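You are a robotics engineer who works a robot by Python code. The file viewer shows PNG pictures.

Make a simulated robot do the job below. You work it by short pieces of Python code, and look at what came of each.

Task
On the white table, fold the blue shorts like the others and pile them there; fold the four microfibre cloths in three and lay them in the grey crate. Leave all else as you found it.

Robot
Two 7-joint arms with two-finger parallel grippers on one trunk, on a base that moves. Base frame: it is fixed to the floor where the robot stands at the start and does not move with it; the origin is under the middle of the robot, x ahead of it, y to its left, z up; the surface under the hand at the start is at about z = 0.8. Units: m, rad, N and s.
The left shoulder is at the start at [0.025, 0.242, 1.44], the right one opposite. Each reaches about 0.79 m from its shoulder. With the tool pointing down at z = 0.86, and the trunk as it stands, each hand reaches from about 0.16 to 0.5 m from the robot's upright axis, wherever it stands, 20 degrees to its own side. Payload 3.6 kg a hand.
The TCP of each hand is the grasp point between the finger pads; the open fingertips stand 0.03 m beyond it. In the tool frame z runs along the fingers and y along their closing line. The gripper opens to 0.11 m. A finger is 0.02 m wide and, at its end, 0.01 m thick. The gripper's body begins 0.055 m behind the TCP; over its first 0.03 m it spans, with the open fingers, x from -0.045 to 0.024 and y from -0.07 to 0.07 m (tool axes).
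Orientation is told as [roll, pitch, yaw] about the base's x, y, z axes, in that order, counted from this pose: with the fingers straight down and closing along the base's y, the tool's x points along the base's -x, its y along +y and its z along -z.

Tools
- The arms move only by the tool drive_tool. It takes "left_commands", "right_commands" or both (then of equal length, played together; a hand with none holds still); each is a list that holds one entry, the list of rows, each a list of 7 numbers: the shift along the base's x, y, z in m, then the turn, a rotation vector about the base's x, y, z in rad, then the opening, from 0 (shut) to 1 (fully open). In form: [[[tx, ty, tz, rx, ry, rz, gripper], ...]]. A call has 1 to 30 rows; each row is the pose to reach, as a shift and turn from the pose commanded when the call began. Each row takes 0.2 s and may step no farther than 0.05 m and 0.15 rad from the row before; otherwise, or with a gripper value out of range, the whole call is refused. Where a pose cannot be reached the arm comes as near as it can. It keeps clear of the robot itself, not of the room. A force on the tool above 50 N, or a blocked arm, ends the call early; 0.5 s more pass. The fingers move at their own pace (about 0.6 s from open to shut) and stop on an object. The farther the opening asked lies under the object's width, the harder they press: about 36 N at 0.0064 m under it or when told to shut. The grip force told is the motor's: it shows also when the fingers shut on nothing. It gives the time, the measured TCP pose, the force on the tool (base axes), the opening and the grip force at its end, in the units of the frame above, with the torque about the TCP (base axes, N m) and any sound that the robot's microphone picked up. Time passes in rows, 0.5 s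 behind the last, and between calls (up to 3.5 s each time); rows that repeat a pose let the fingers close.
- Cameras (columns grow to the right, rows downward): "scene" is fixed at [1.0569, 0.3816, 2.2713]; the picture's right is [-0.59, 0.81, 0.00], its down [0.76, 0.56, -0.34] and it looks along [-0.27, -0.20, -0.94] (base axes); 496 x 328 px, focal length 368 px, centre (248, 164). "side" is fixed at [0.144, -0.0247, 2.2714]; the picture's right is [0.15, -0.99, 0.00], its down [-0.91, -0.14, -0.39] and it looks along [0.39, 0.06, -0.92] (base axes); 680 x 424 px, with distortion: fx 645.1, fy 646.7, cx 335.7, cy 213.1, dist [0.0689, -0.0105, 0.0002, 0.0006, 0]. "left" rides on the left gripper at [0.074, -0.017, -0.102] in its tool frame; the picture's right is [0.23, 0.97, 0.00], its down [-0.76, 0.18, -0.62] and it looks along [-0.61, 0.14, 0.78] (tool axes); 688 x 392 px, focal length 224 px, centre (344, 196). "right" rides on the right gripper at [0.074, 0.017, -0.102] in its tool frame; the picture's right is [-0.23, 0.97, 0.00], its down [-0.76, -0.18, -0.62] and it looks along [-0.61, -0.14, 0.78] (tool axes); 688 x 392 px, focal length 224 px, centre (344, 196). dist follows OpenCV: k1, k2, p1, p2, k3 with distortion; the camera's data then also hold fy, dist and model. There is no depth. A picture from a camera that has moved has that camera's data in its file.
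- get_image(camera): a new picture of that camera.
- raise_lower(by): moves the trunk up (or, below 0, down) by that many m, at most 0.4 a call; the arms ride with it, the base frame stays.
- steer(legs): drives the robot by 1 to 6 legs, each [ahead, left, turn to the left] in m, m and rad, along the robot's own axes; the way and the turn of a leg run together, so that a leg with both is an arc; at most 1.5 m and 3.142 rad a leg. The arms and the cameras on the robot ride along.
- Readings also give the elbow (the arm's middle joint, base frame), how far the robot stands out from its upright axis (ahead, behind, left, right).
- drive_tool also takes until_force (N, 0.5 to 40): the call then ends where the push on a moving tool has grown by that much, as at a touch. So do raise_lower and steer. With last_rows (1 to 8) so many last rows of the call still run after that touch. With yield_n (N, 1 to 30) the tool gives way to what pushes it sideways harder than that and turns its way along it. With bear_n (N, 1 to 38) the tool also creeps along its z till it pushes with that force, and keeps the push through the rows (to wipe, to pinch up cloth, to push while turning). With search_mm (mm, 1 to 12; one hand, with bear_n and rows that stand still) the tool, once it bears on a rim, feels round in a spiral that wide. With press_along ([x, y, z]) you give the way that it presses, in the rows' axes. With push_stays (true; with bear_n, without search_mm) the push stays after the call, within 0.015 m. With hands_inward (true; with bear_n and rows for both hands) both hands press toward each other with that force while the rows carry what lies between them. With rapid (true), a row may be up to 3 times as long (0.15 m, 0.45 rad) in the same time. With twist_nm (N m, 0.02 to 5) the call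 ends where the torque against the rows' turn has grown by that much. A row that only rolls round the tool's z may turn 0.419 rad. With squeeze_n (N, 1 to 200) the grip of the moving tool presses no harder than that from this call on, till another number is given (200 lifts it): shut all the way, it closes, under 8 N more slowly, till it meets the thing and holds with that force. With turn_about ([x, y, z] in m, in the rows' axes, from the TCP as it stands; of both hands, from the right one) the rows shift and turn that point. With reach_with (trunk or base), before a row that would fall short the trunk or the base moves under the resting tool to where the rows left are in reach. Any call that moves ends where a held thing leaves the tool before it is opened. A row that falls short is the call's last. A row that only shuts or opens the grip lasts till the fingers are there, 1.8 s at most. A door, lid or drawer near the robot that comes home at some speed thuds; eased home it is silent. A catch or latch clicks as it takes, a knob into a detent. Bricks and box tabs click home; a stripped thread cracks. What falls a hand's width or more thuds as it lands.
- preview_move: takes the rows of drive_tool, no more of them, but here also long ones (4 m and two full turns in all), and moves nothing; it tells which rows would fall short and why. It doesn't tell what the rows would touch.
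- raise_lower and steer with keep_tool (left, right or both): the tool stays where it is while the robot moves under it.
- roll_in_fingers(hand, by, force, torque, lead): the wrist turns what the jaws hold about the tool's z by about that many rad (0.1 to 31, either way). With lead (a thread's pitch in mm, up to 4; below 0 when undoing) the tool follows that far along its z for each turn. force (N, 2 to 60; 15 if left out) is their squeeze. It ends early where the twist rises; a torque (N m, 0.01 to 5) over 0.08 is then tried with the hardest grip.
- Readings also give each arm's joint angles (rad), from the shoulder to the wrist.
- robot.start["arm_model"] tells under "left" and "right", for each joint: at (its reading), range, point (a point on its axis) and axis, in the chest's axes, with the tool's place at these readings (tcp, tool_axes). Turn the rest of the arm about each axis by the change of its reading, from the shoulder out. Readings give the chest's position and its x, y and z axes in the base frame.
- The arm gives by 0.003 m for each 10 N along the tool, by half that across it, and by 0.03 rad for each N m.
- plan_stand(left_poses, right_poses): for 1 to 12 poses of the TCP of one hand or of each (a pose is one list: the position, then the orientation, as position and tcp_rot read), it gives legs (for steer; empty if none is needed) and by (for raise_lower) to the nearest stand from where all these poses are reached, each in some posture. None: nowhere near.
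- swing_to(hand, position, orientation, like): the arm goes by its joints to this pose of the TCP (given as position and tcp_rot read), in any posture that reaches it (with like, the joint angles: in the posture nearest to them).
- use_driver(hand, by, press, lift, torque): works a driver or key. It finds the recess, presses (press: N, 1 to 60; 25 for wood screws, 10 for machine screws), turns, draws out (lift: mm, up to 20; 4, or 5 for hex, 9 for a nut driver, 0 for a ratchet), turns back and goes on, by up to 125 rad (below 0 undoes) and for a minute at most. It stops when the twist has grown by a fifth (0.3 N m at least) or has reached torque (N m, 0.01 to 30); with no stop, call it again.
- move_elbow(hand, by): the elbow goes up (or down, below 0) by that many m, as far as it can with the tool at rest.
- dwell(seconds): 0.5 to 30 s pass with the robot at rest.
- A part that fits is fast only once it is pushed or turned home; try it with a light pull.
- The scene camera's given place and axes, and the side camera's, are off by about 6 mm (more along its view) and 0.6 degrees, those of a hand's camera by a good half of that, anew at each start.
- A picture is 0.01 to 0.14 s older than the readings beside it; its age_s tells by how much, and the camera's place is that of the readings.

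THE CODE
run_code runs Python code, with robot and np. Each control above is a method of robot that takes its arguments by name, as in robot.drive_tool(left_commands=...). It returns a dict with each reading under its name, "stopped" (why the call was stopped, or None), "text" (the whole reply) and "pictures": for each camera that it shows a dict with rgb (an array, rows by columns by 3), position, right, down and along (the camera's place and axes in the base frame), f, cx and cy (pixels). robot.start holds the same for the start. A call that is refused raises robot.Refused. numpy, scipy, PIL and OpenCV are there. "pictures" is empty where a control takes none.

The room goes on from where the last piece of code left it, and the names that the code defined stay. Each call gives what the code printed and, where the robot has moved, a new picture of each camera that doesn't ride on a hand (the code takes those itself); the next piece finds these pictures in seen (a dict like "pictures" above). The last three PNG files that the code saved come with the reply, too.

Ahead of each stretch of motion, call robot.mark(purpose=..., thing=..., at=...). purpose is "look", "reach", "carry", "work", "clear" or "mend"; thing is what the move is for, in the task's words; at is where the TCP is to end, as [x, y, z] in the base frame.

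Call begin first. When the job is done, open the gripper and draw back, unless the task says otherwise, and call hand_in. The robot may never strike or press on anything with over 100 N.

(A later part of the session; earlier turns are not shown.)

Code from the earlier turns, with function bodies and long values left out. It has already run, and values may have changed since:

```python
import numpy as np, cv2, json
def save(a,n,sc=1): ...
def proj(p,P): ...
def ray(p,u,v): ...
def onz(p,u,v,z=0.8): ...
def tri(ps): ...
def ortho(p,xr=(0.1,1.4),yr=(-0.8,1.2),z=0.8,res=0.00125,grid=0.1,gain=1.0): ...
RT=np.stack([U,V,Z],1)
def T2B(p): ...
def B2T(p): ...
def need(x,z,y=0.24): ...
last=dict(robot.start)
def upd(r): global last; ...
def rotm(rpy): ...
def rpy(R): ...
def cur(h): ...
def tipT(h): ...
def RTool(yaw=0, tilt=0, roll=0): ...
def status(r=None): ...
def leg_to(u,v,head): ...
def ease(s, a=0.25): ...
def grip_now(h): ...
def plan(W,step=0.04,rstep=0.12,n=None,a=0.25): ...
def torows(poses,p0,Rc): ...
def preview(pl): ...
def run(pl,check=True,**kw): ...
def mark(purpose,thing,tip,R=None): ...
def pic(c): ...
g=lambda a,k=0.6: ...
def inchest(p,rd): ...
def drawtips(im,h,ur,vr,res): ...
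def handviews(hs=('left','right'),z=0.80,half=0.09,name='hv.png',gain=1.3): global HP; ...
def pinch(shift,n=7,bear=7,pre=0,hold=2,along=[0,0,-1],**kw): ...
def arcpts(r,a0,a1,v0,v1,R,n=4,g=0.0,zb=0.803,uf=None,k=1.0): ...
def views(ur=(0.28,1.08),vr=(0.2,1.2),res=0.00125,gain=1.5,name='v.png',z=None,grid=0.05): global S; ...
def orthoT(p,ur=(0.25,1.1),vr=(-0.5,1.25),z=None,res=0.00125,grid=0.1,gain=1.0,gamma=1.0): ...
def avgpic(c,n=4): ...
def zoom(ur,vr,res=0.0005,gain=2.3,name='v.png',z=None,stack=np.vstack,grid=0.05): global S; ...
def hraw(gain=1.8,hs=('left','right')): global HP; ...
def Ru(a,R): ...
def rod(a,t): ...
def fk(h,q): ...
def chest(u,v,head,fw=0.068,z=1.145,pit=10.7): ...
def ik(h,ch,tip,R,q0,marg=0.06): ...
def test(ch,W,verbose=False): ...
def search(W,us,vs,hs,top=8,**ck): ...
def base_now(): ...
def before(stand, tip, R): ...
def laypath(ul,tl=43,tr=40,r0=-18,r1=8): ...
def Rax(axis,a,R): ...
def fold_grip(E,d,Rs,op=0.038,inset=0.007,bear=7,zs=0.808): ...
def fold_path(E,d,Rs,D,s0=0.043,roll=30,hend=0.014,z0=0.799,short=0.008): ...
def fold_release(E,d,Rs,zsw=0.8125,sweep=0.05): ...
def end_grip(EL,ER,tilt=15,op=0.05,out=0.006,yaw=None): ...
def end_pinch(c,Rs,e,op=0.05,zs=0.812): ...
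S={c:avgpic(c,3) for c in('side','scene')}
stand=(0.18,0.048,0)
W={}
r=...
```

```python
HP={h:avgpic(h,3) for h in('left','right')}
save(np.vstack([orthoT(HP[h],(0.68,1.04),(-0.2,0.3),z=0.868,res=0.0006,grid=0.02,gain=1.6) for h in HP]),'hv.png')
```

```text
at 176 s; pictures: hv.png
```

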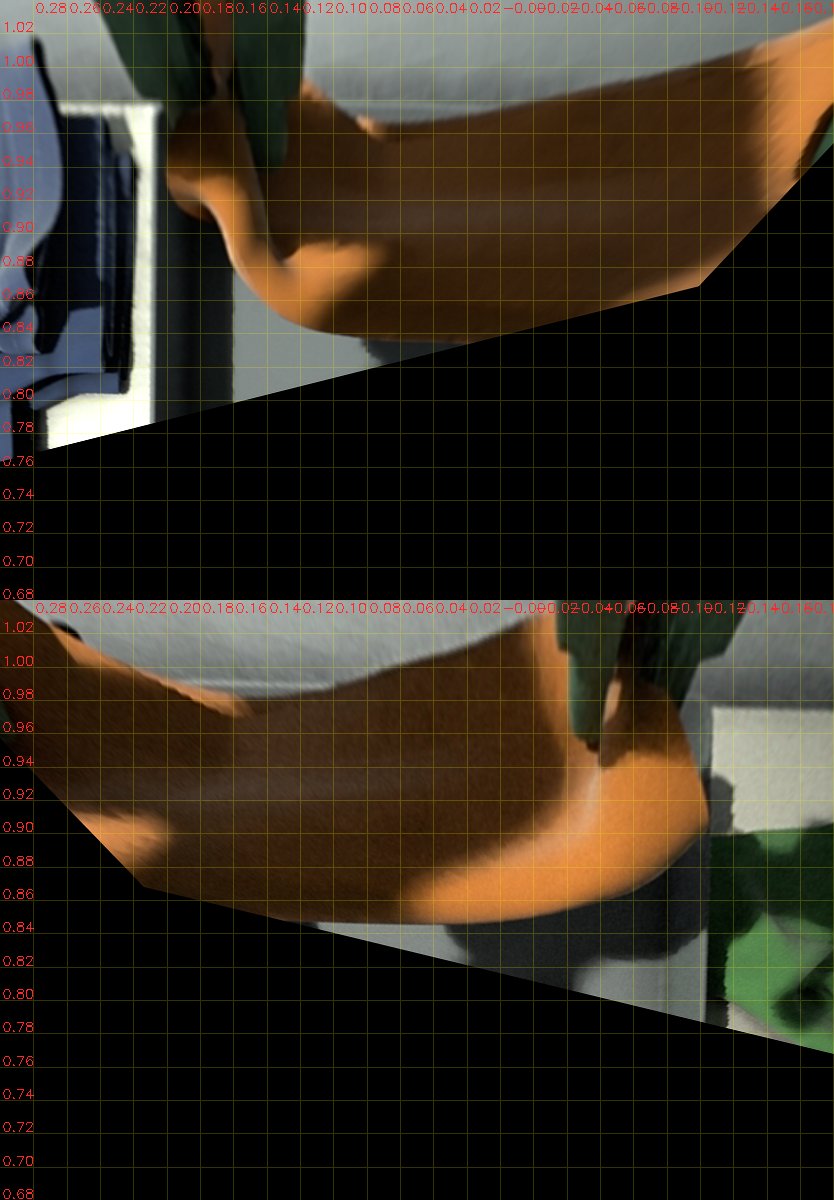

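```python
CV=0.060
W={h:[((0.895,CV+s*0.103,0.90),RTool(0,24,s*1),0),((0.908,CV+s*0.104,0.845),RTool(0,25,s*2),0),((0.915,CV+s*0.104,0.812),RTool(0,25,s*3),0)] for h,s in(('left',1),('right',-1))}
r=run(plan(W,step=0.016))
status()
hraw(1.6)
```

```text
left tipT [0.9145 0.163  0.8155] ypr [-0.2 25.2  2.7] w 0.0084 gf 35.6 F [-0.7, -0.4, 7.6] elbowT [0.568 0.288 1.052] q [1.442, 0.094, -1.307, 0.707, 1.269, -1.353, 1.054]
right tipT [ 0.9141 -0.044   0.8131] ypr [-0.1 25.  -2.9] w 0.009 gf 36.0 F [0.1, -0.3, 1.4] elbowT [ 0.565 -0.164  1.043] q [1.395, -0.021, -1.105, 0.604, 1.091, -1.4, 1.031]
t 178.8 stopped None baseT [0.183 0.044] head 0.3 chestT [0.249 0.044 1.146] chest z [0.187 0.    0.982] trunk [-0.259, 0.504] out [0.74, 0.31, 0.32, 0.3]
at 179 s; pictures: scene, side, hands.png
```

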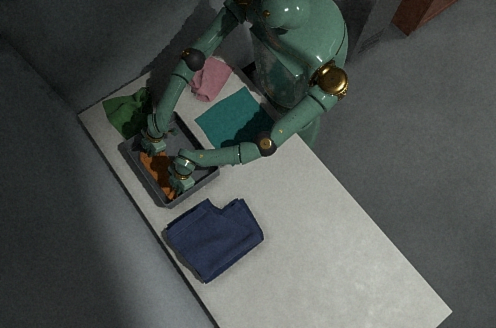

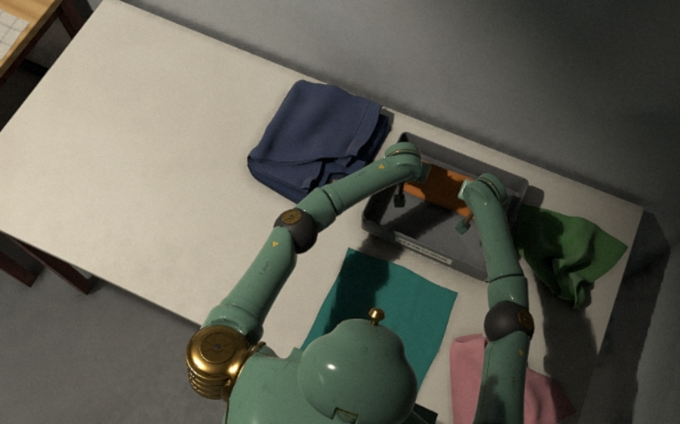

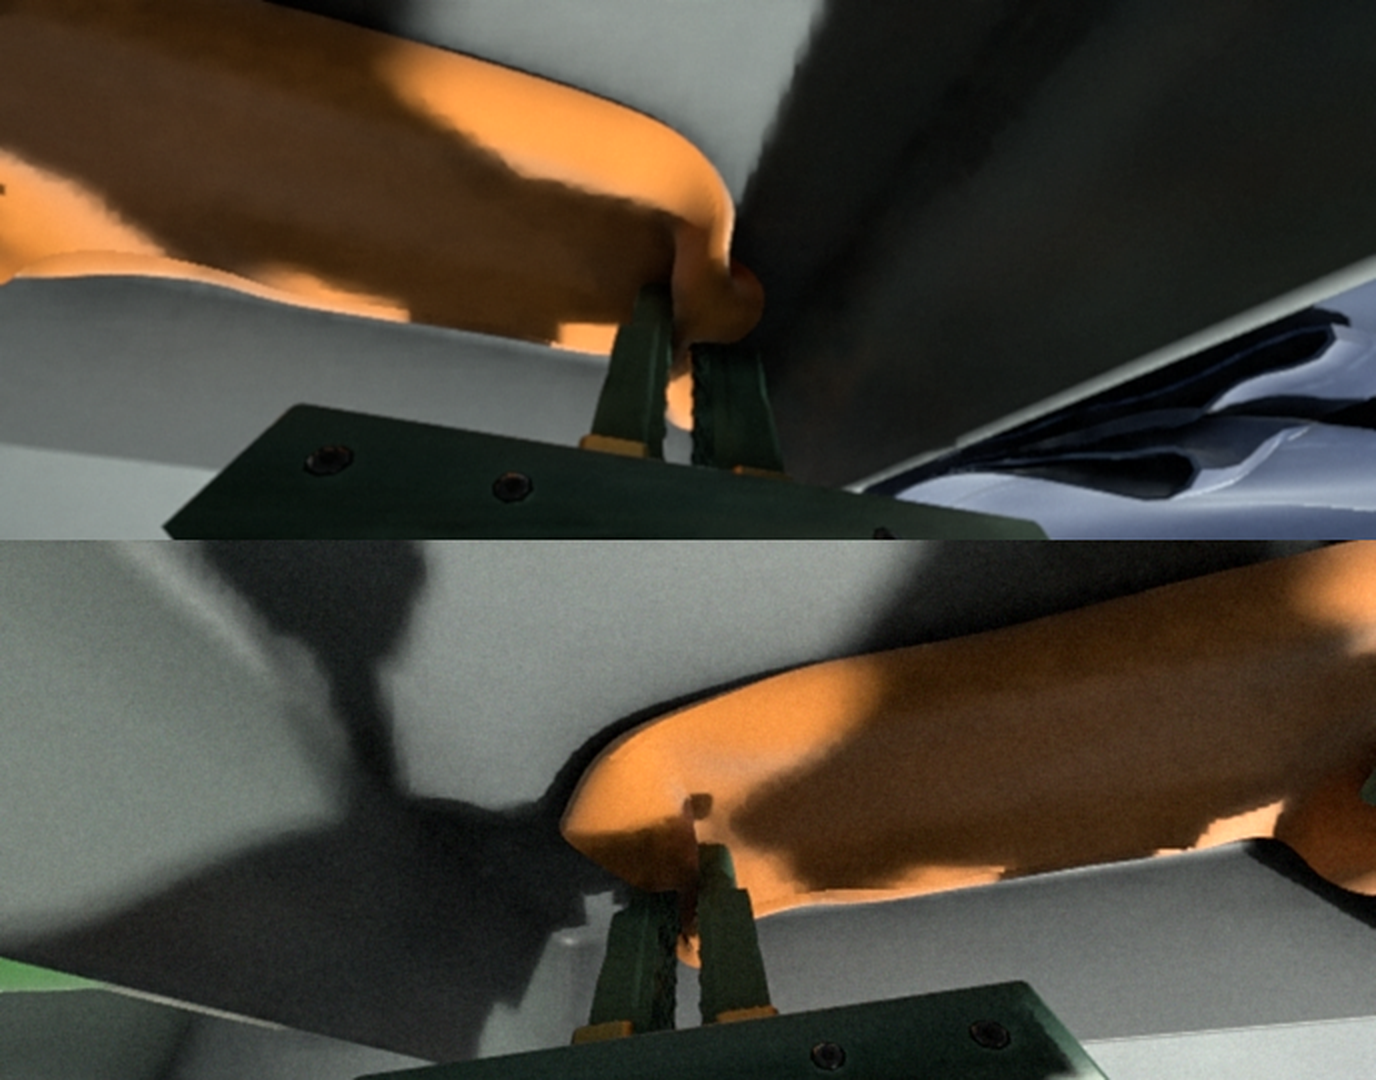

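```python
mark('clear','orange cloth',(0.90,CV,0.84),RTool(0,25,0))
W={h:[((0.915,CV+s*0.109,0.819),RTool(0,25,s*3),0.2),((0.914,CV+s*0.115,0.822),RTool(0,25,s*3),0.32)] for h,s in(('left',1),('right',-1))}
r=run(plan(W,n=5))
status()
hraw(1.8)
```

```text
left tipT [0.9144 0.1755 0.8191] ypr [ 0.2 24.8  3.3] w 0.0351 gf 0.1 F [-0.2, -1.1, 0.1] elbowT [0.568 0.299 1.053] q [1.445, 0.126, -1.3, 0.742, 1.278, -1.386, 1.072]
right tipT [ 0.9152 -0.0548  0.8211] ypr [ 0.1 25.1 -3. ] w 0.0354 gf 0.0 F [0.0, -0.1, -0.2] elbowT [ 0.566 -0.178  1.042] q [1.389, 0.024, -1.093, 0.677, 1.103, -1.443, 1.051]
t 180.1 stopped None baseT [0.183 0.044] head 0.3 chestT [0.25  0.044 1.146] chest z [0.188 0.    0.982] trunk [-0.259, 0.504] out [0.74, 0.31, 0.33, 0.31]
at 180 s; pictures: scene, side, hands.png
```

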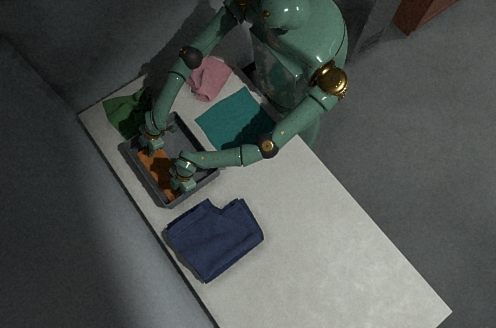

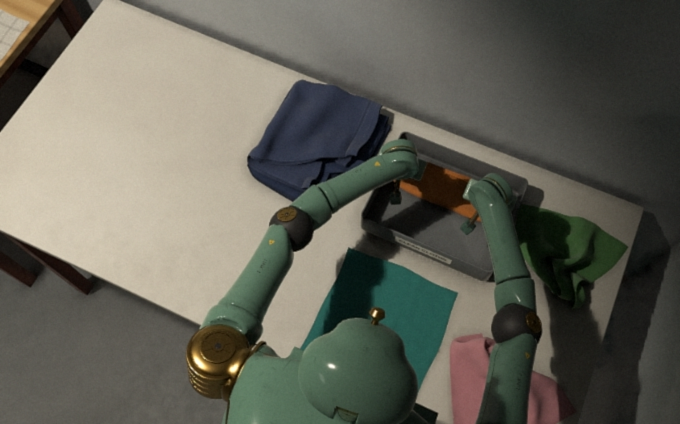

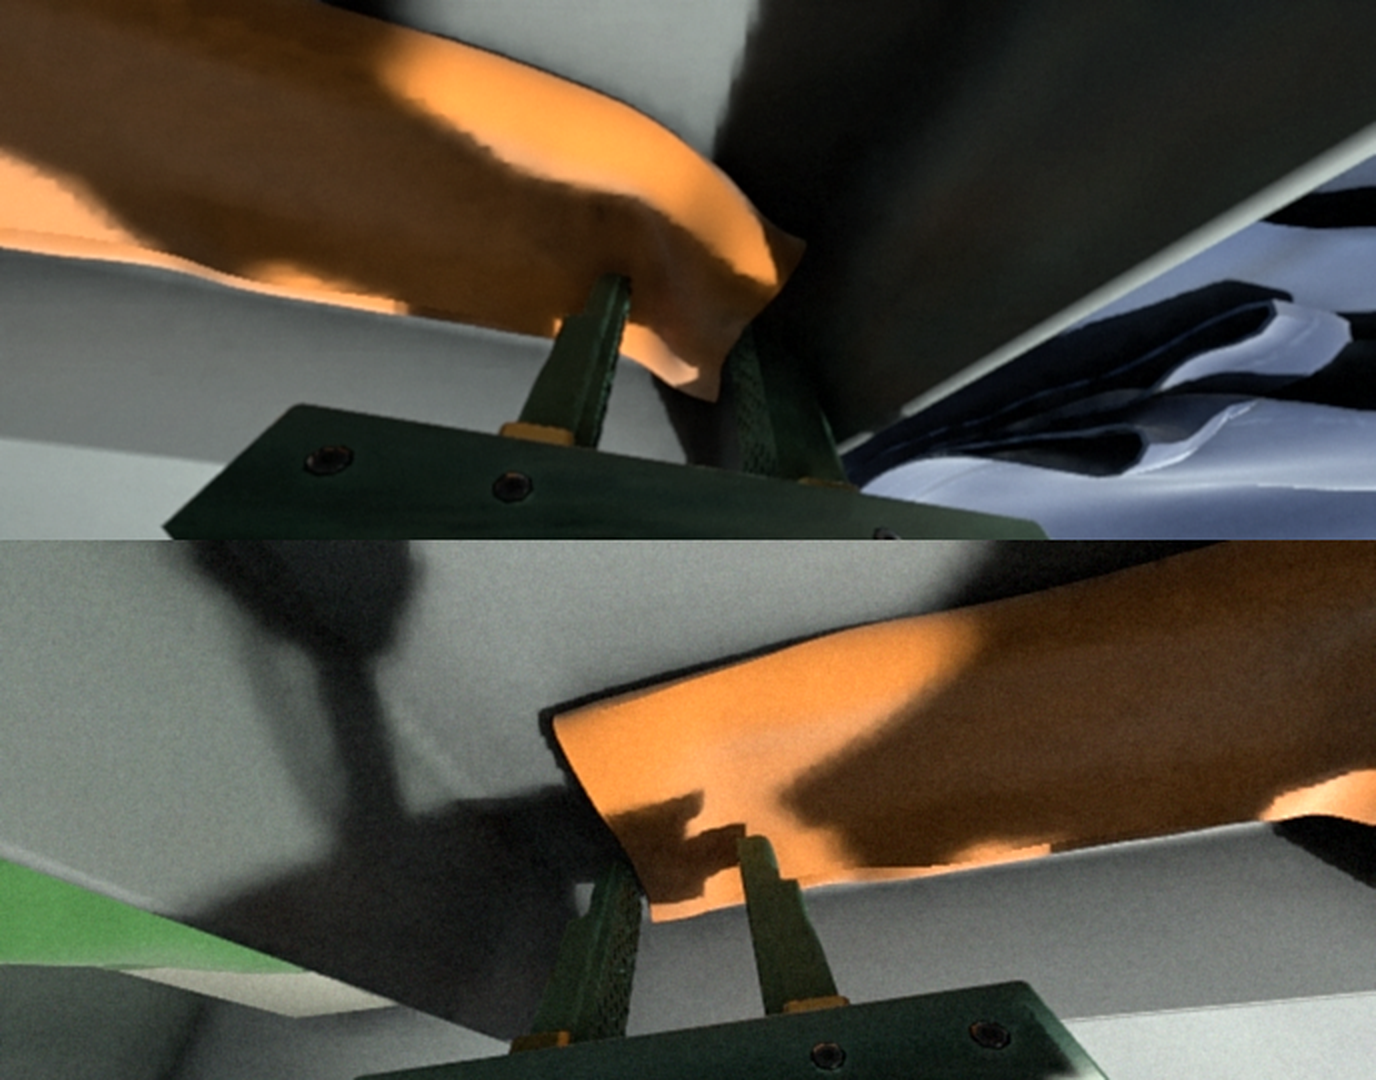

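```python
stand=(0.07,0.085,0)
mark('reach','teal cloth',(0.64,0.085,0.81))
W={}
for h,s in(('left',1),('right',-1)):
    p,R=before(stand,(0.64,0.085+s*0.115,0.895),RTool(-90*s,0,0))
    W[h]=[((0.914,CV+s*0.120,0.835),RTool(0,25,s*3),0.32),((0.895,CV+s*0.118,0.895),RTool(-5*s,22,0),0.32),((0.83,(CV+s*0.118+p[1])/2,0.915),RTool(-40*s,12,0),0.35),(p,R,0.38)]
pl=plan(W,step=0.03,rstep=0.13)
print(preview(pl)[:400],len(pl['left']))
r=run(pl)
if r and not r['stopped']:
    r=upd(robot.steer(legs=[leg_to(*stand)]))
status()
handviews(z=0.799,half=0.09,gain=1.6)
zoom((0.3,1.04),(-0.25,0.35),res=0.0008,gain=1.5,z=0.805,stack=np.hstack)
```

```text
every row is in reach 18
left tipT [0.6387 0.2005 0.8961] ypr [-90.    0.2  -0.1] w 0.0411 gf 0.1 F [-0.2, 0.2, 0.0] elbowT [0.449 0.415 1.075] q [1.503, 0.375, -1.25, 1.377, 2.047, -2.162, 0.126]
right tipT [ 0.6385 -0.0296  0.8958] ypr [89.7 -0.   0.1] w 0.0414 gf 0.0 F [0.2, -0.1, 0.1] elbowT [ 0.444 -0.232  1.047] q [1.393, 0.325, -1.066, 1.375, 2.021, -2.356, 0.209]
t 185.9 stopped None baseT [0.07  0.083] head -0.2 chestT [0.135 0.086 1.146] chest z [ 0.186 -0.     0.982] trunk [-0.259, 0.504] out [0.63, 0.31, 0.41, 0.39]
at 186 s; pictures: scene, side, hv.png, v.png
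```

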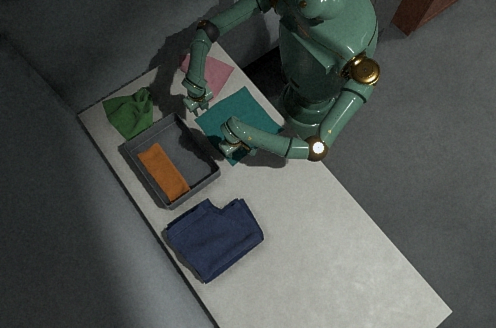

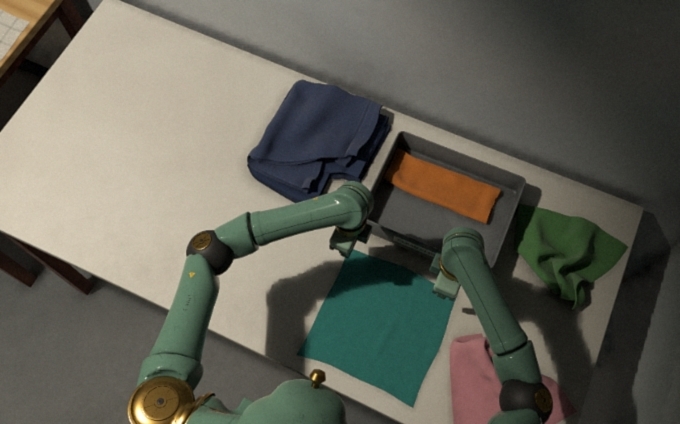

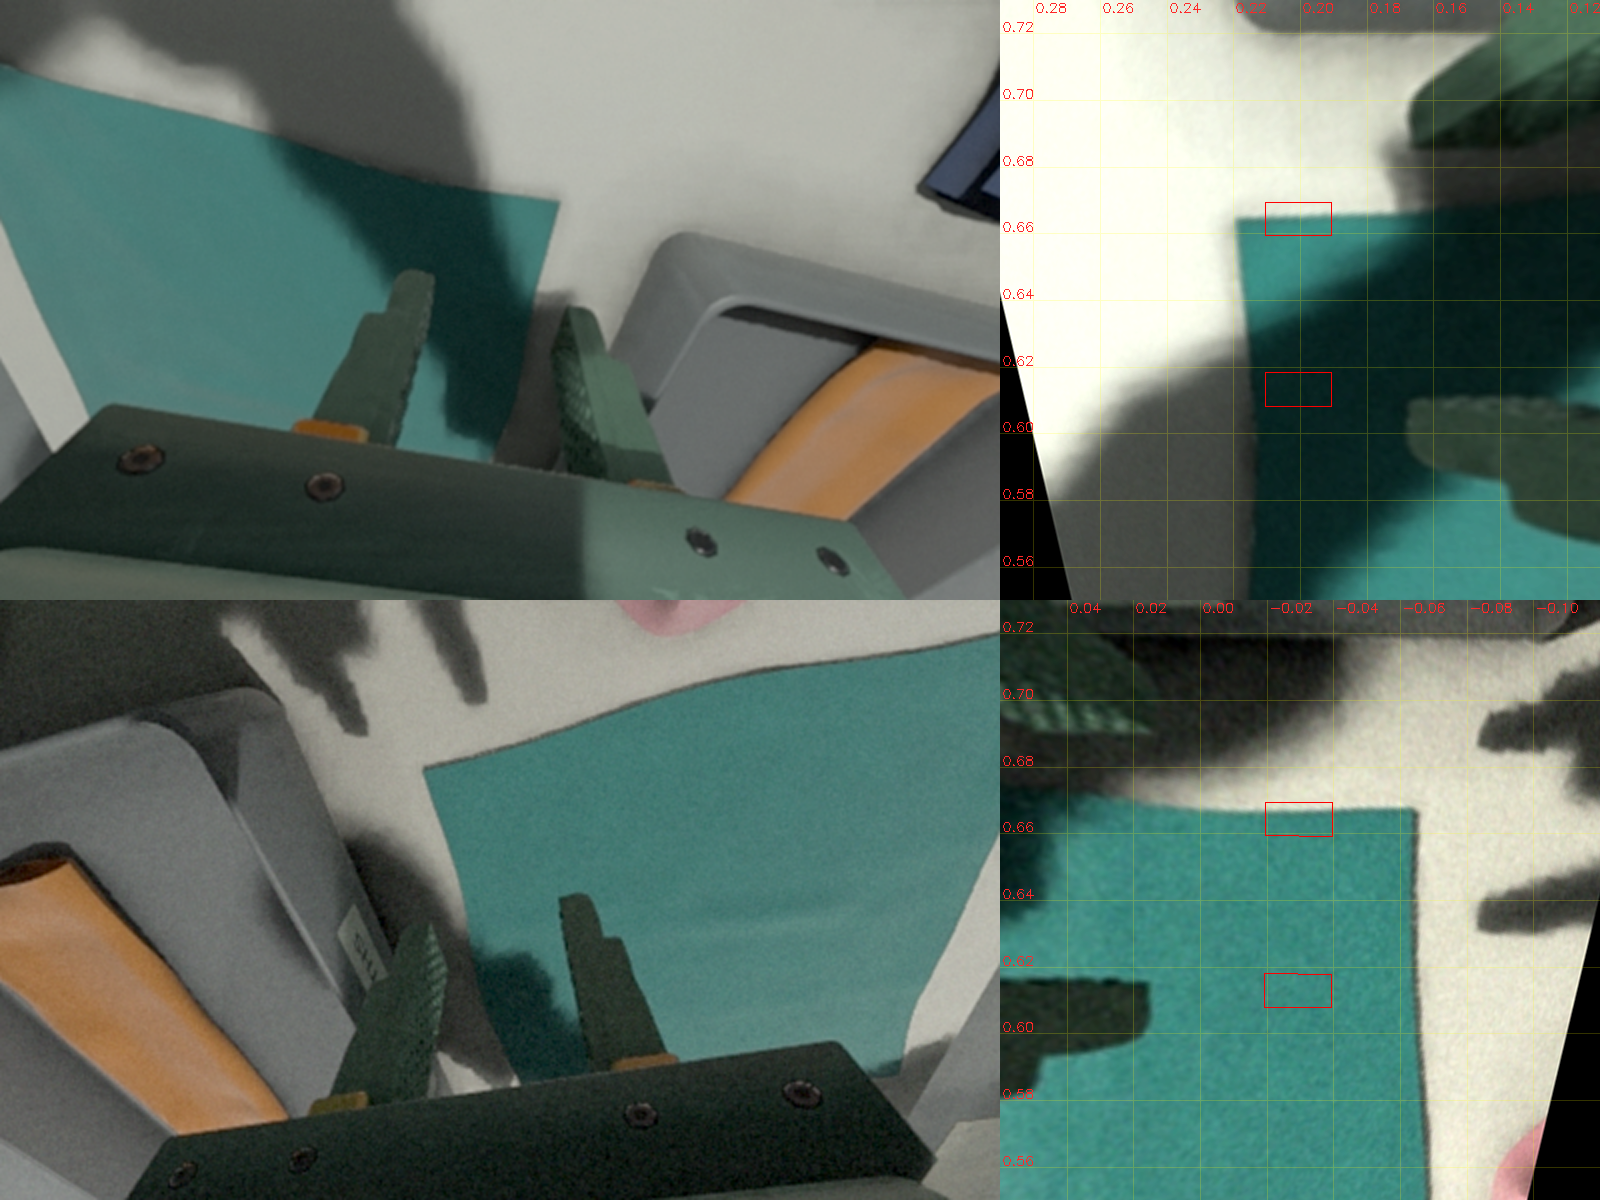

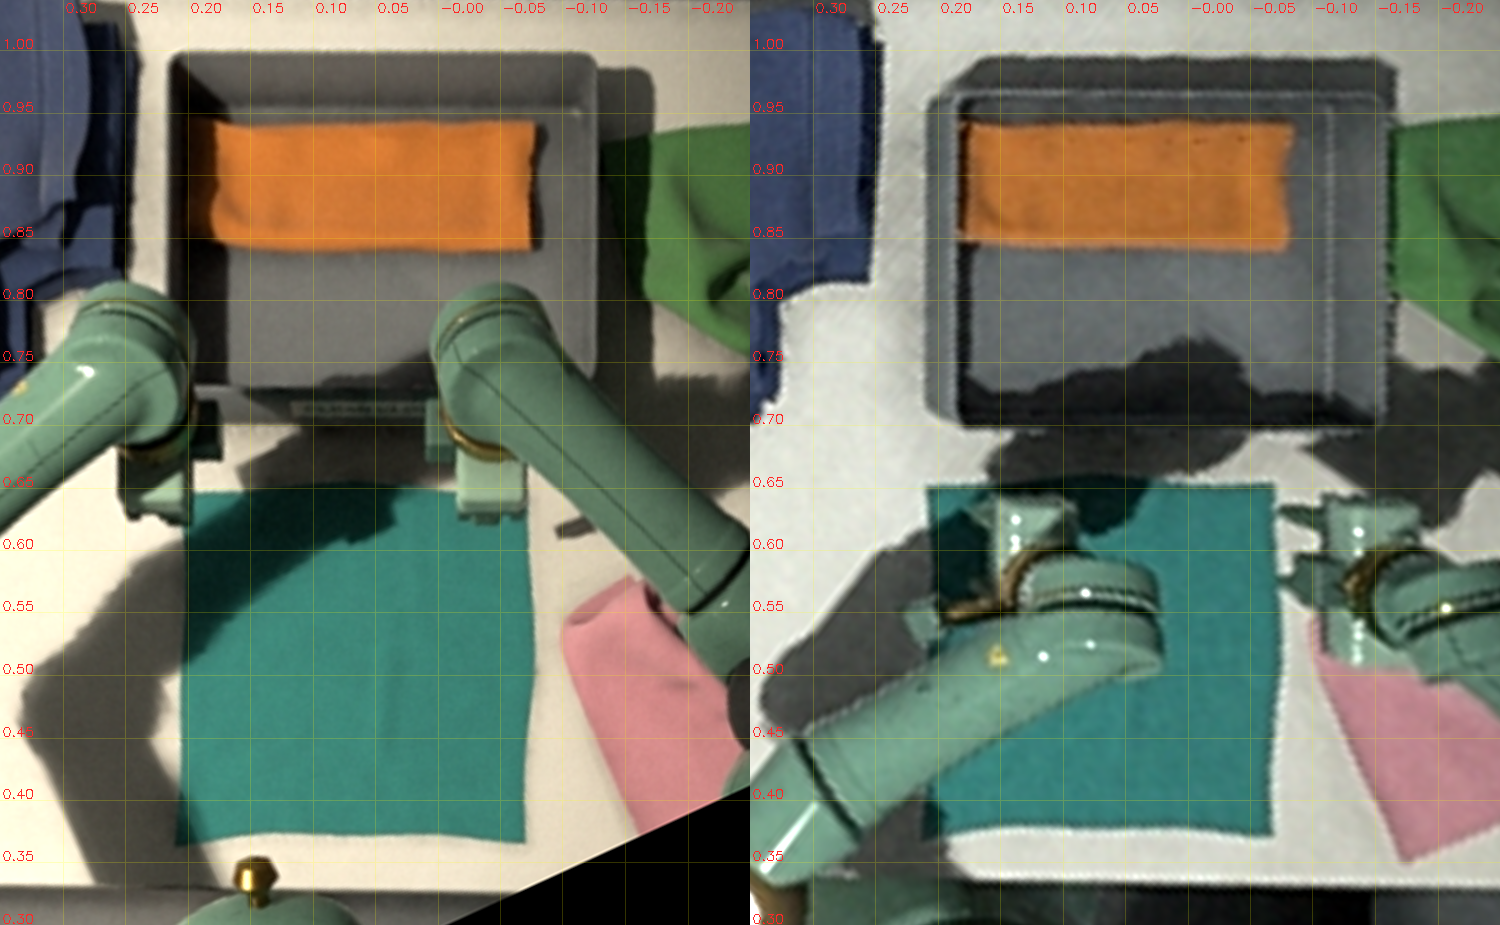

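```python
Rs={'left':RTool(-90),'right':RTool(90)}
E={'left':(0.665,0.194),'right':(0.667,-0.039)}
d=(-1,0)
r=fold_grip(E,d,Rs)
status()
```

```text
{'left': (0.0057, 4.9, np.float64(0.7978)), 'right': (0.006, 4.0, np.float64(0.7982))} []
left tipT [0.6232 0.1936 0.7978] ypr [-90.1   0.2   0.2] w 0.0057 gf 4.9 F [1.0, -1.1, 5.0] elbowT [0.43  0.411 1.016] q [1.299, 0.361, -1.251, 1.375, 1.77, -1.974, 0.01]
right tipT [ 0.6248 -0.039   0.7982] ypr [89.9  0.3 -0.5] w 0.006 gf 4.0 F [0.7, 0.4, 9.0] elbowT [ 0.414 -0.238  0.986] q [1.168, 0.34, -1.03, 1.391, 1.705, -2.15, 0.017]
t 190.1 stopped None baseT [0.07  0.083] head -0.2 chestT [0.136 0.085 1.146] chest z [ 0.187 -0.     0.982] trunk [-0.259, 0.504] out [0.61, 0.31, 0.4, 0.4]
at 190 s; pictures: scene, side
```

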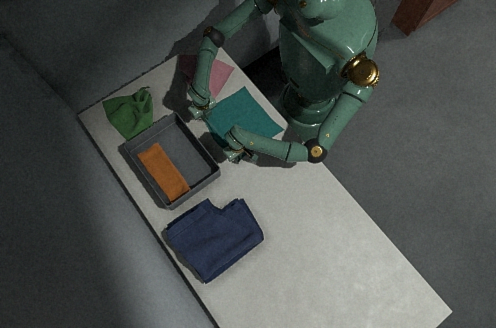

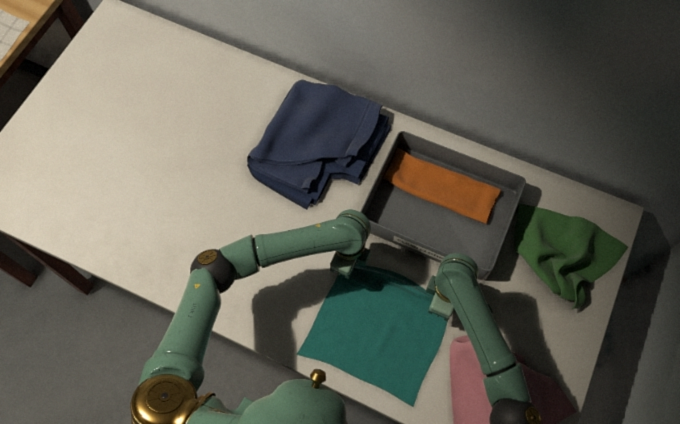

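```python
print(r['text'][-900:])
hraw(2.2)
```

```text
rque: [0.02, -0.01, -0.01]
left_width: 0.0057
left_grasp_force: 4.9
left_joint angles: [1.299, 0.361, -1.251, 1.375, 1.77, -1.974, 0.01]
left_elbow: [0.5251, 0.28, 1.016]
right_position: [0.591, -0.2057, 0.8282]
right_tcp_rot: [-0.009, -0.005, 1.297]
right_contact_force: [0.7, 0.4, 9.0]
right_mean force: [2.03, -0.36, 7.05]
right_wrist_torque: [0.02, 0.04, 0.0]
right_width: 0.006
right_grasp_force: 4.0
right_joint angles: [1.168, 0.34, -1.03, 1.391, 1.705, -2.15, 0.017]
right_elbow: [0.335, -0.3403, 0.9859]
left joints allow a turn about the tool's z of: [2.967, -2.967]
right joints allow a turn about the tool's z of: [2.967, -2.967]
trunk travel left (down, up): [-0.259, 0.504]
robot x, y, heading: [0.0897, 0.0608, -0.276]
stands out: [0.61, 0.31, 0.4, 0.4]
chest position: [0.1535, 0.0457, 1.1458]
chest axes: [[0.9458, -0.2659, -0.1867], [0.2706, 0.9627, 0.0], [0.1797, -0.0505, 0.9824]]
at 190 s; pictures: hands.png
```

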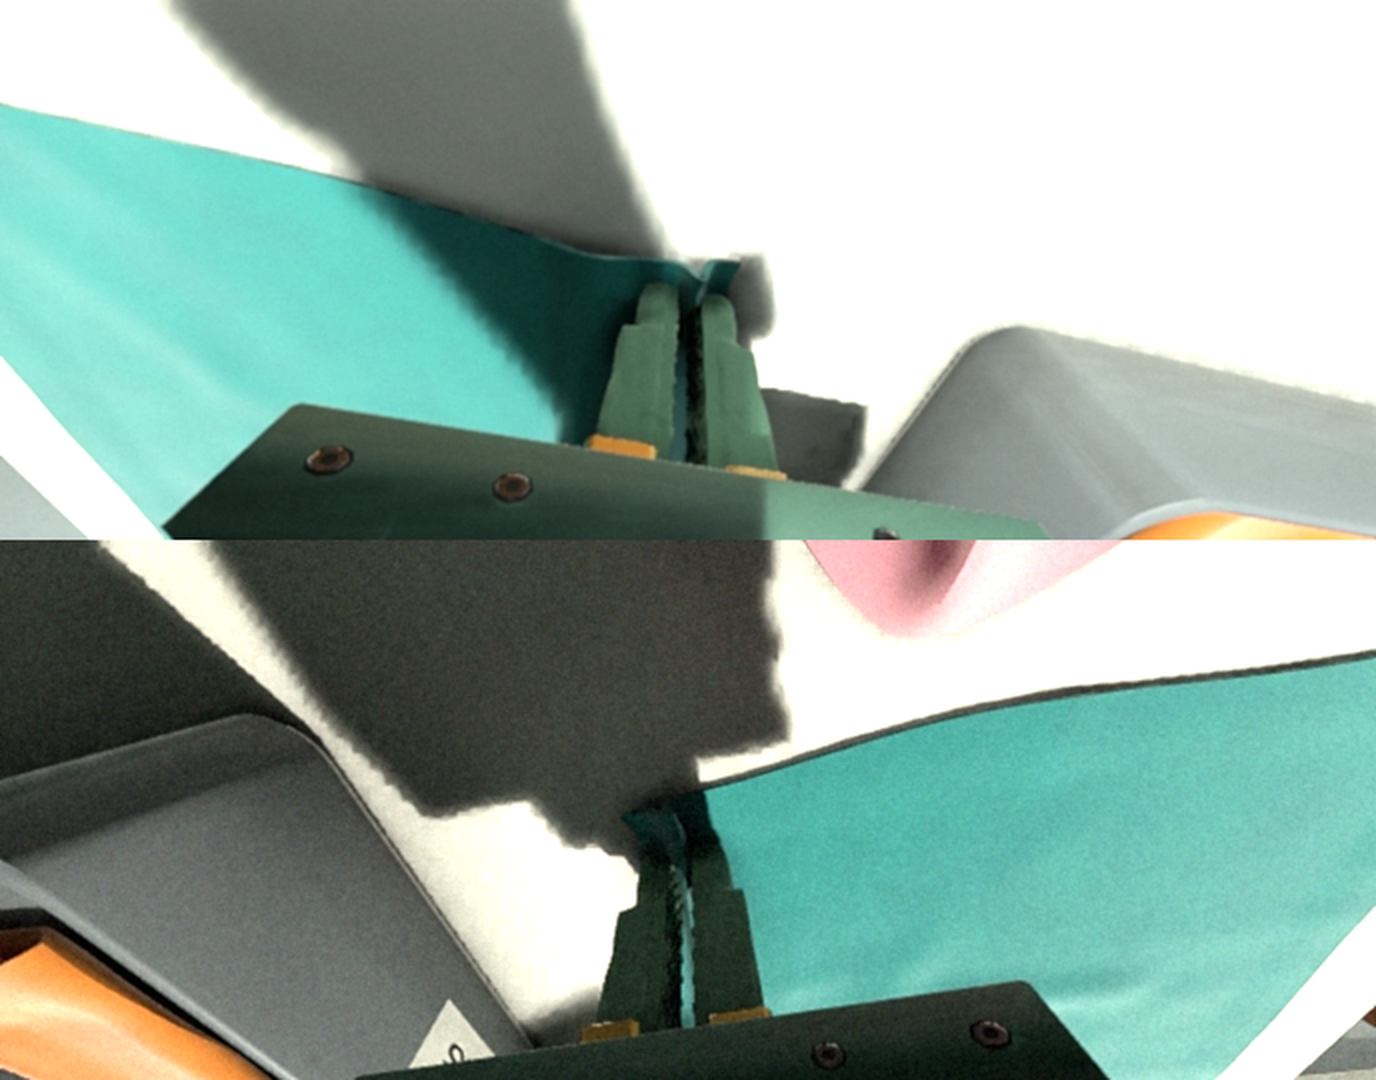

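```python
mark('work','teal cloth',(0.50,0.078,0.813))
r=run(plan(fold_path(E,d,Rs,0.178),step=0.018,rstep=0.1))
status()
handviews(z=0.802,half=0.12,gain=1.6)
```

```text
left tipT [0.5378 0.1947 0.8101] ypr [-90.   -0.   29.8] w 0.0036 gf 36.6 F [-0.7, -1.5, 0.4] elbowT [0.383 0.481 0.991] q [1.155, 0.606, -1.435, 2.164, 1.168, -1.972, 0.543]
right tipT [ 0.539  -0.0391  0.8105] ypr [ 90.1  -0.2 -29.5] w 0.0036 gf 35.7 F [0.2, 1.4, 1.0] elbowT [ 0.349 -0.312  0.951] q [0.939, 0.604, -1.187, 2.176, 1.14, -2.07, 0.4]
t 193.0 stopped None baseT [0.07  0.083] head -0.2 chestT [0.136 0.085 1.146] chest z [ 0.187 -0.     0.982] trunk [-0.259, 0.504] out [0.48, 0.31, 0.46, 0.47]
at 193 s; pictures: scene, side, hv.png
```

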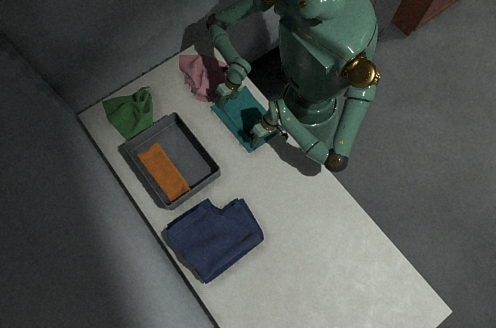

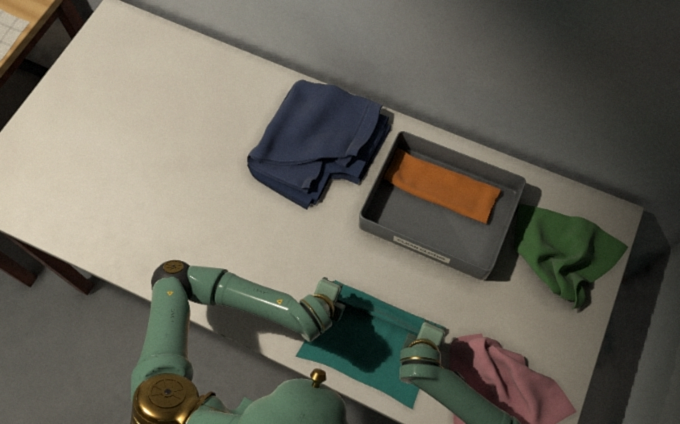

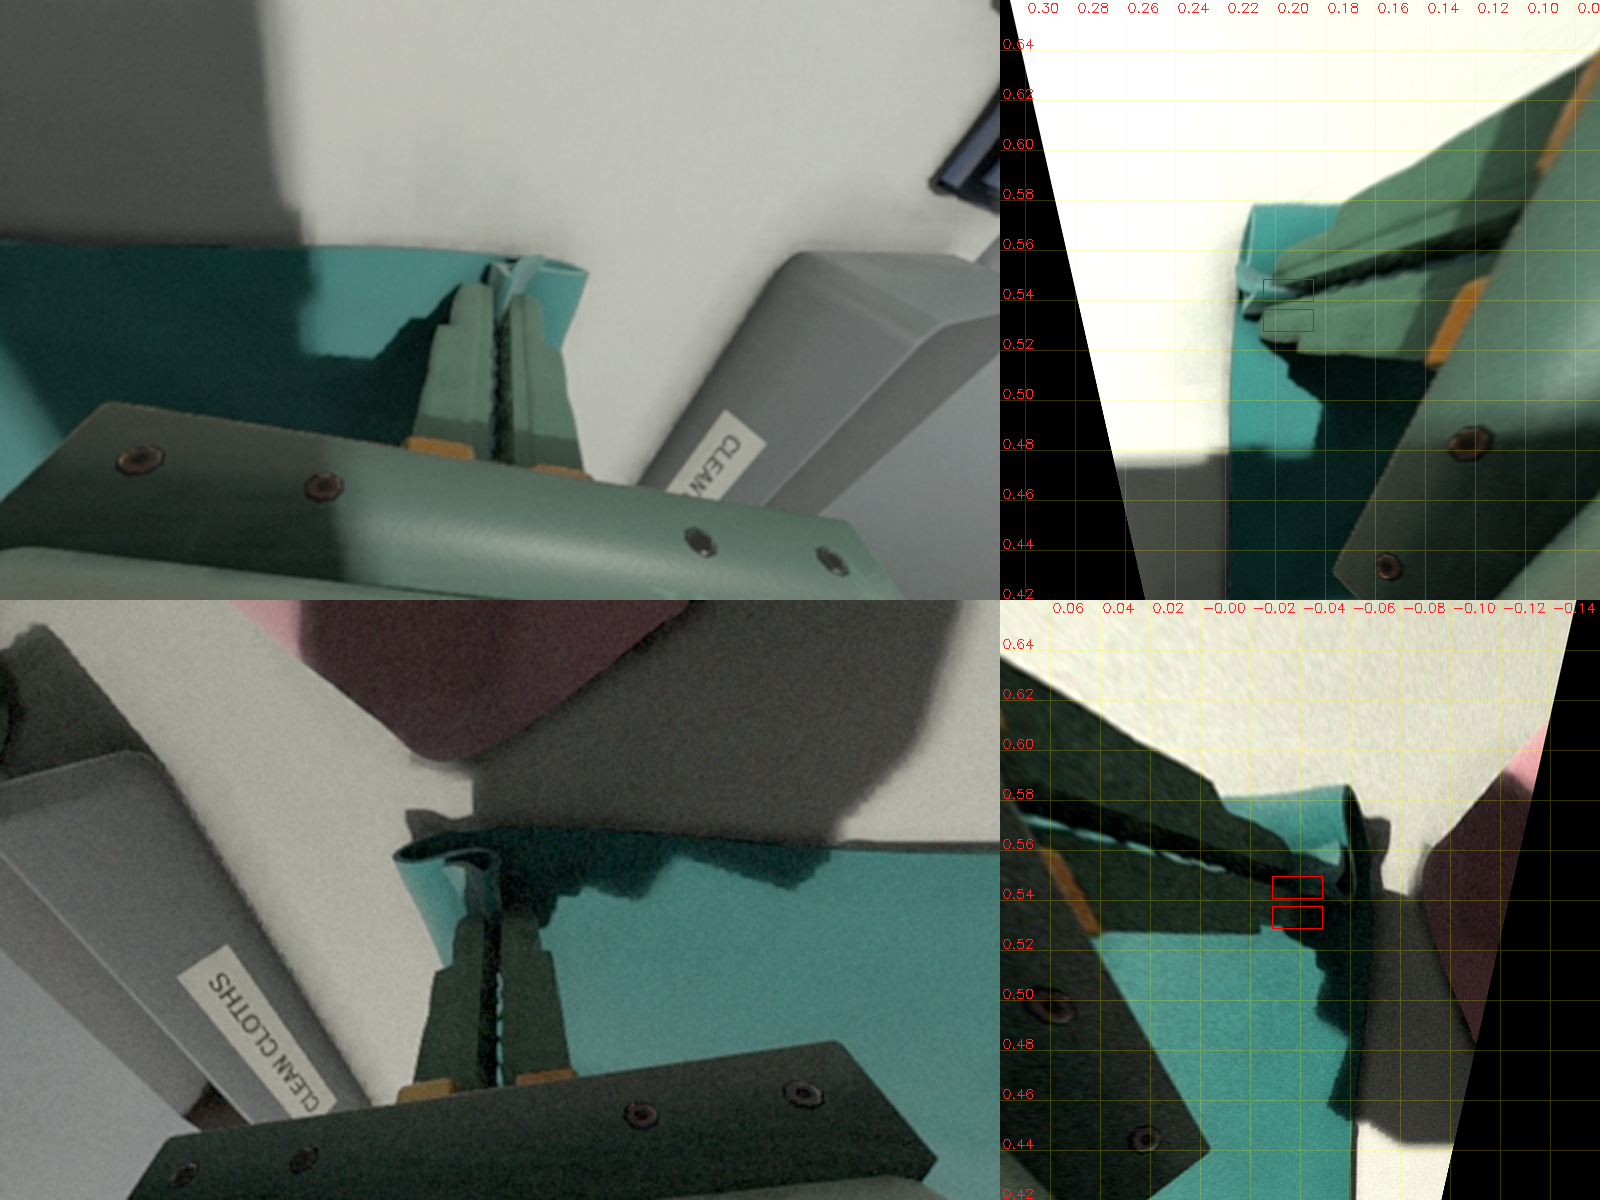

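```python
W=fold_release(E,d,Rs,zsw=0.811)
for h in W: W[h].append((np.array([0.418,E[h][1],0.84]),Rs[h],0.38))
r=run(plan(W,step=0.014,rstep=0.1))
status()
handviews(z=0.80,half=0.12,gain=1.6)
zoom((0.3,0.7),(-0.15,0.3),res=0.0006,gain=1.8,z=0.80,stack=np.hstack)
```

```text
Traceback (most recent call last):
  File "code75", line 1, in <module>
    W=fold_release(E,d,Rs,zsw=0.811)
  File "code60", line 3, in fold_release
    dd=np.array([d[0],d[1],0]);dd/=np.linalg.norm(dd);ax=np.cross(Z,dd);t0={h:tipT(h)*[1,1,0] for h in E}
                               ^^^^^^^^^^^^^^^^^^^^^^
numpy._core._exceptions._UFuncOutputCastingError: Cannot cast ufunc 'divide' output from dtype('float64') to dtype('int64') with casting rule 'same_kind'
at 193 s; pictures: none, as the robot has not moved
```

```python
d=(-1.,0.)
W=fold_release(E,d,Rs,zsw=0.811)
for h in W: W[h].append((np.array([0.418,E[h][1],0.84]),Rs[h],0.38))
r=run(plan(W,step=0.014,rstep=0.1))
status()
handviews(z=0.80,half=0.12,gain=1.6)
zoom((0.3,0.7),(-0.15,0.3),res=0.0006,gain=1.8,z=0.80,stack=np.hstack)
```

```text
left tipT [0.4179 0.194  0.8397] ypr [-90.1  -0.2   0.1] w 0.0426 gf 0.1 F [-0.3, -0.1, -0.4] elbowT [0.407 0.482 1.039] q [1.36, 0.613, -1.473, 2.278, 1.932, -2.07, 0.761]
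right tipT [ 0.4184 -0.0399  0.8395] ypr [89.9  0.2  0.1] w 0.0435 gf 0.1 F [0.3, -0.2, 0.1] elbowT [ 0.382 -0.322  1.004] q [1.182, 0.646, -1.285, 2.299, 1.99, -2.262, 0.785]
t 197.0 stopped None baseT [0.07  0.083] head -0.2 chestT [0.136 0.085 1.146] chest z [ 0.187 -0.001  0.982] trunk [-0.259, 0.504] out [0.42, 0.31, 0.46, 0.48]
at 197 s; pictures: scene, side, hv.png, v.png
```

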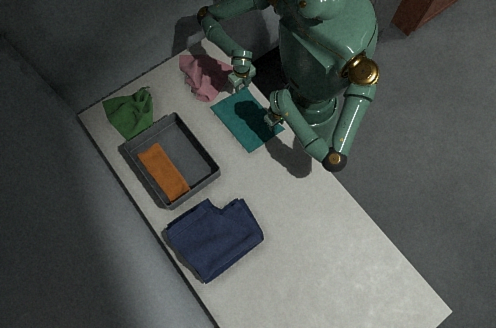

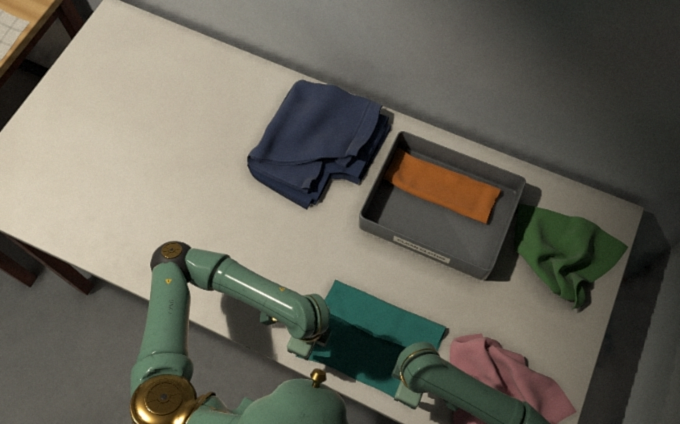

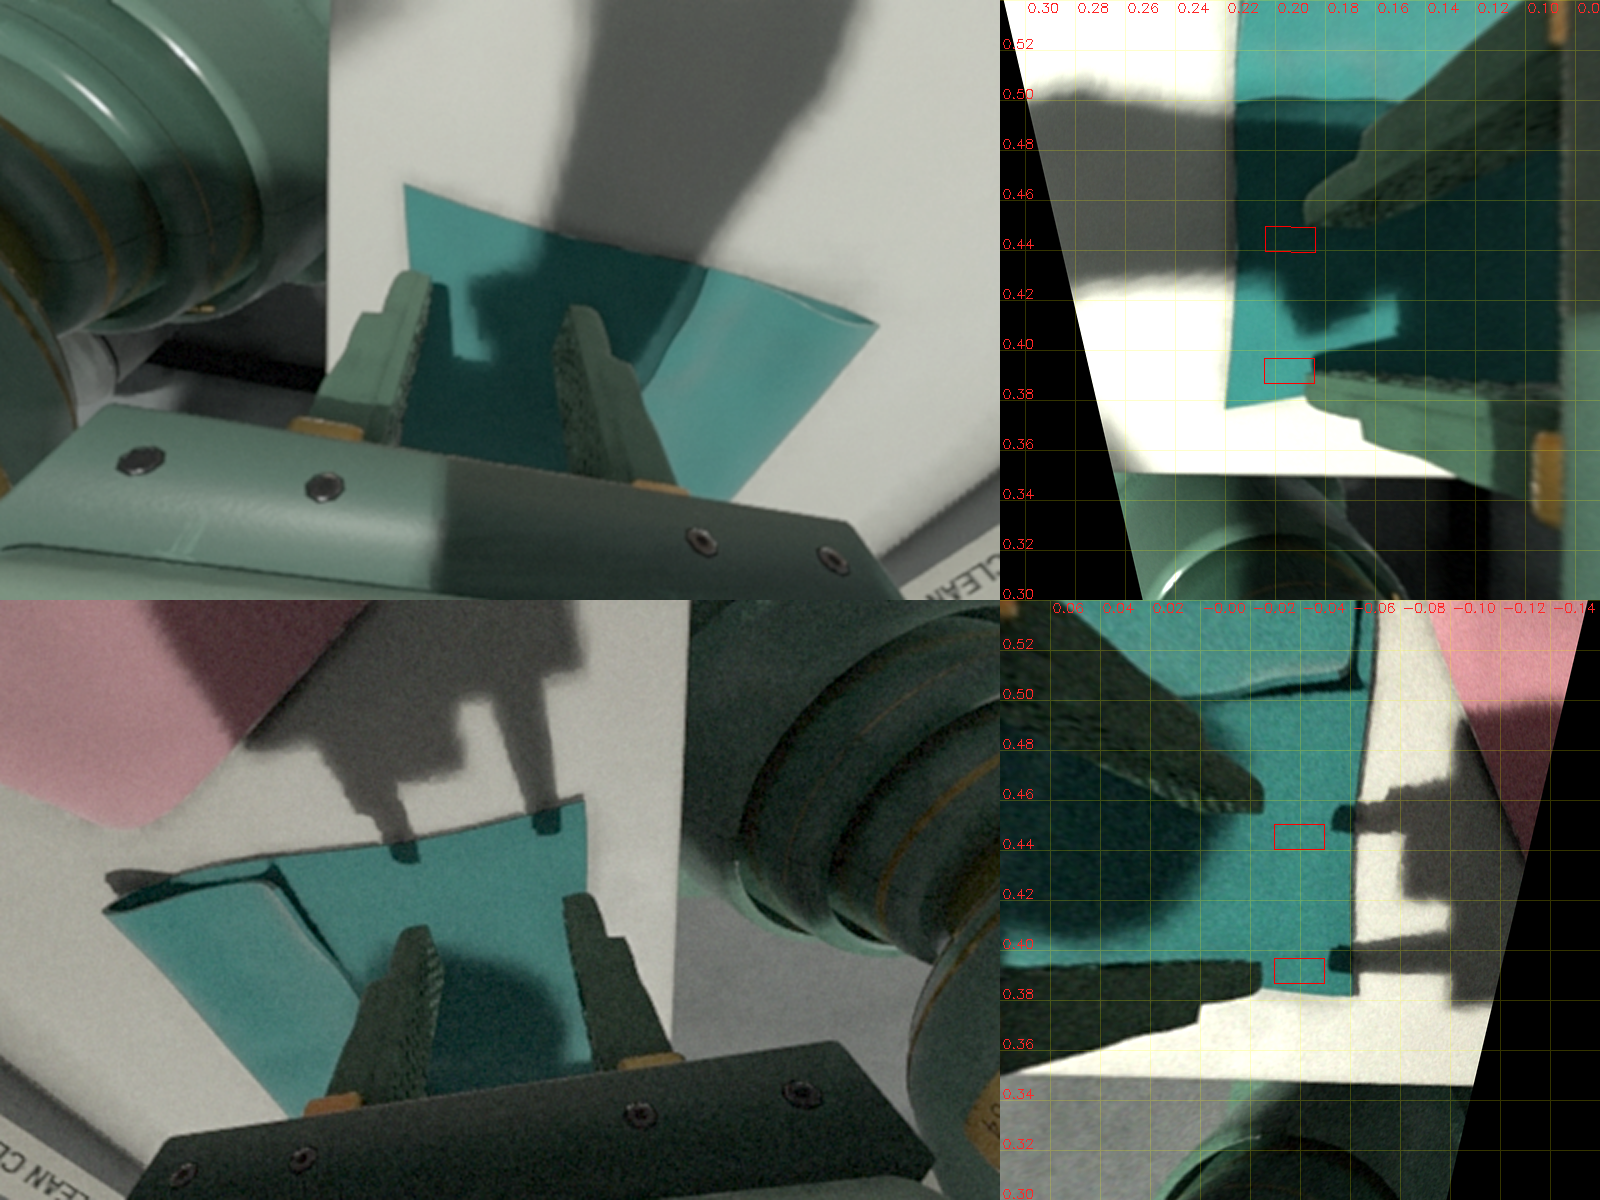

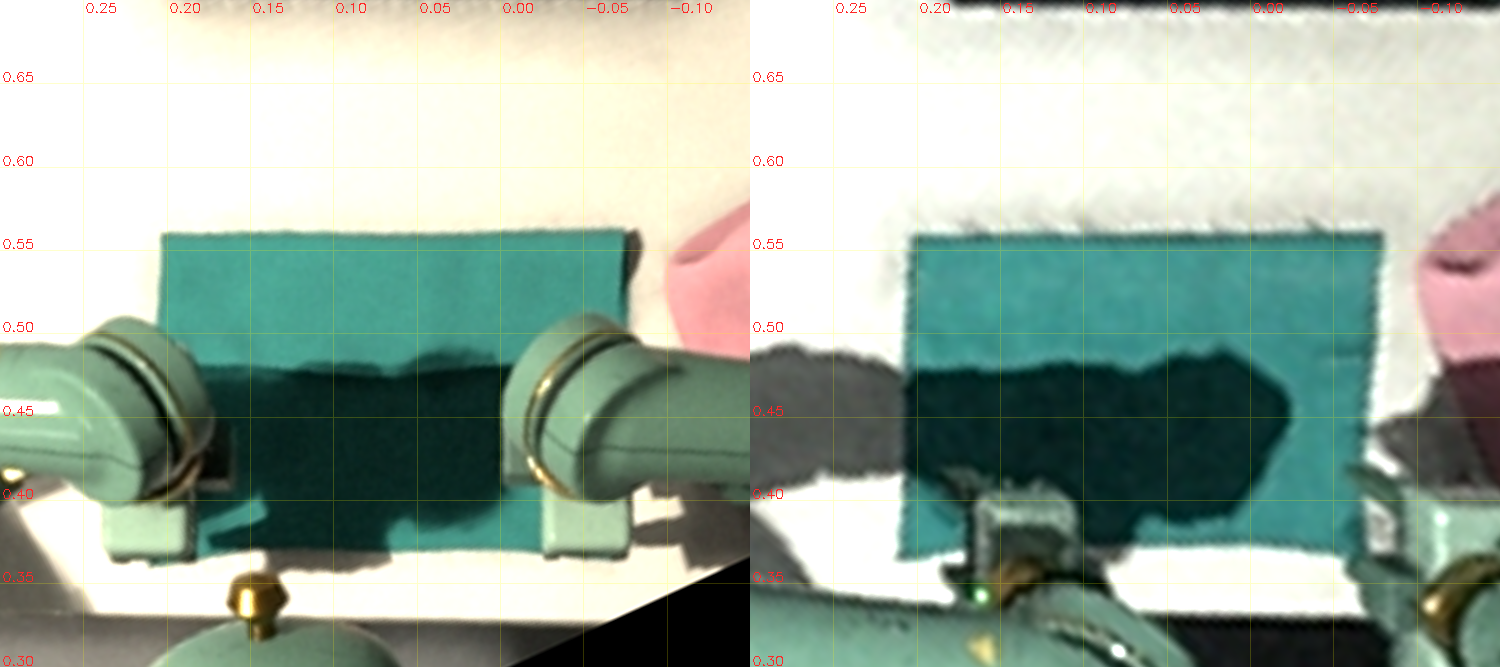

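```python
mark('reach','teal cloth',(0.42,0.078,0.80))
E={'left':(0.381,0.194),'right':(0.384,-0.038)}
d=(1.,0.)
r=fold_grip(E,d,Rs,zs=0.809)
if r and min(last[h+'_width'] for h in E)>0.002:
    mark('work','teal cloth',(0.535,0.078,0.818))
    r=run(plan(fold_path(E,d,Rs,0.20,hend=0.019),step=0.018,rstep=0.1))
status()
handviews(z=0.805,half=0.12,gain=1.6)
```

```text
{'left': (0.0054, 5.3, np.float64(0.7986)), 'right': (0.0087, 14.2, np.float64(0.7997))} []
left tipT [0.5309 0.1947 0.815 ] ypr [-89.9  -0.2 -29.7] w 0.0039 gf 35.8 F [-0.4, -0.5, -0.1] elbowT [0.444 0.404 1.046] q [1.424, 0.342, -1.466, 1.258, 2.48, -2.229, 0.166]
right tipT [ 0.5337 -0.0393  0.8154] ypr [90.3 -0.2 29.6] w 0.0042 gf 35.9 F [0.1, 0.6, 0.1] elbowT [ 0.433 -0.237  1.022] q [1.323, 0.349, -1.286, 1.26, 2.478, -2.435, 0.276]
t 203.9 stopped None baseT [0.07  0.083] head -0.2 chestT [0.136 0.085 1.146] chest z [ 0.187 -0.     0.982] trunk [-0.259, 0.504] out [0.63, 0.31, 0.39, 0.4]
at 204 s; pictures: scene, side, hv.png
```

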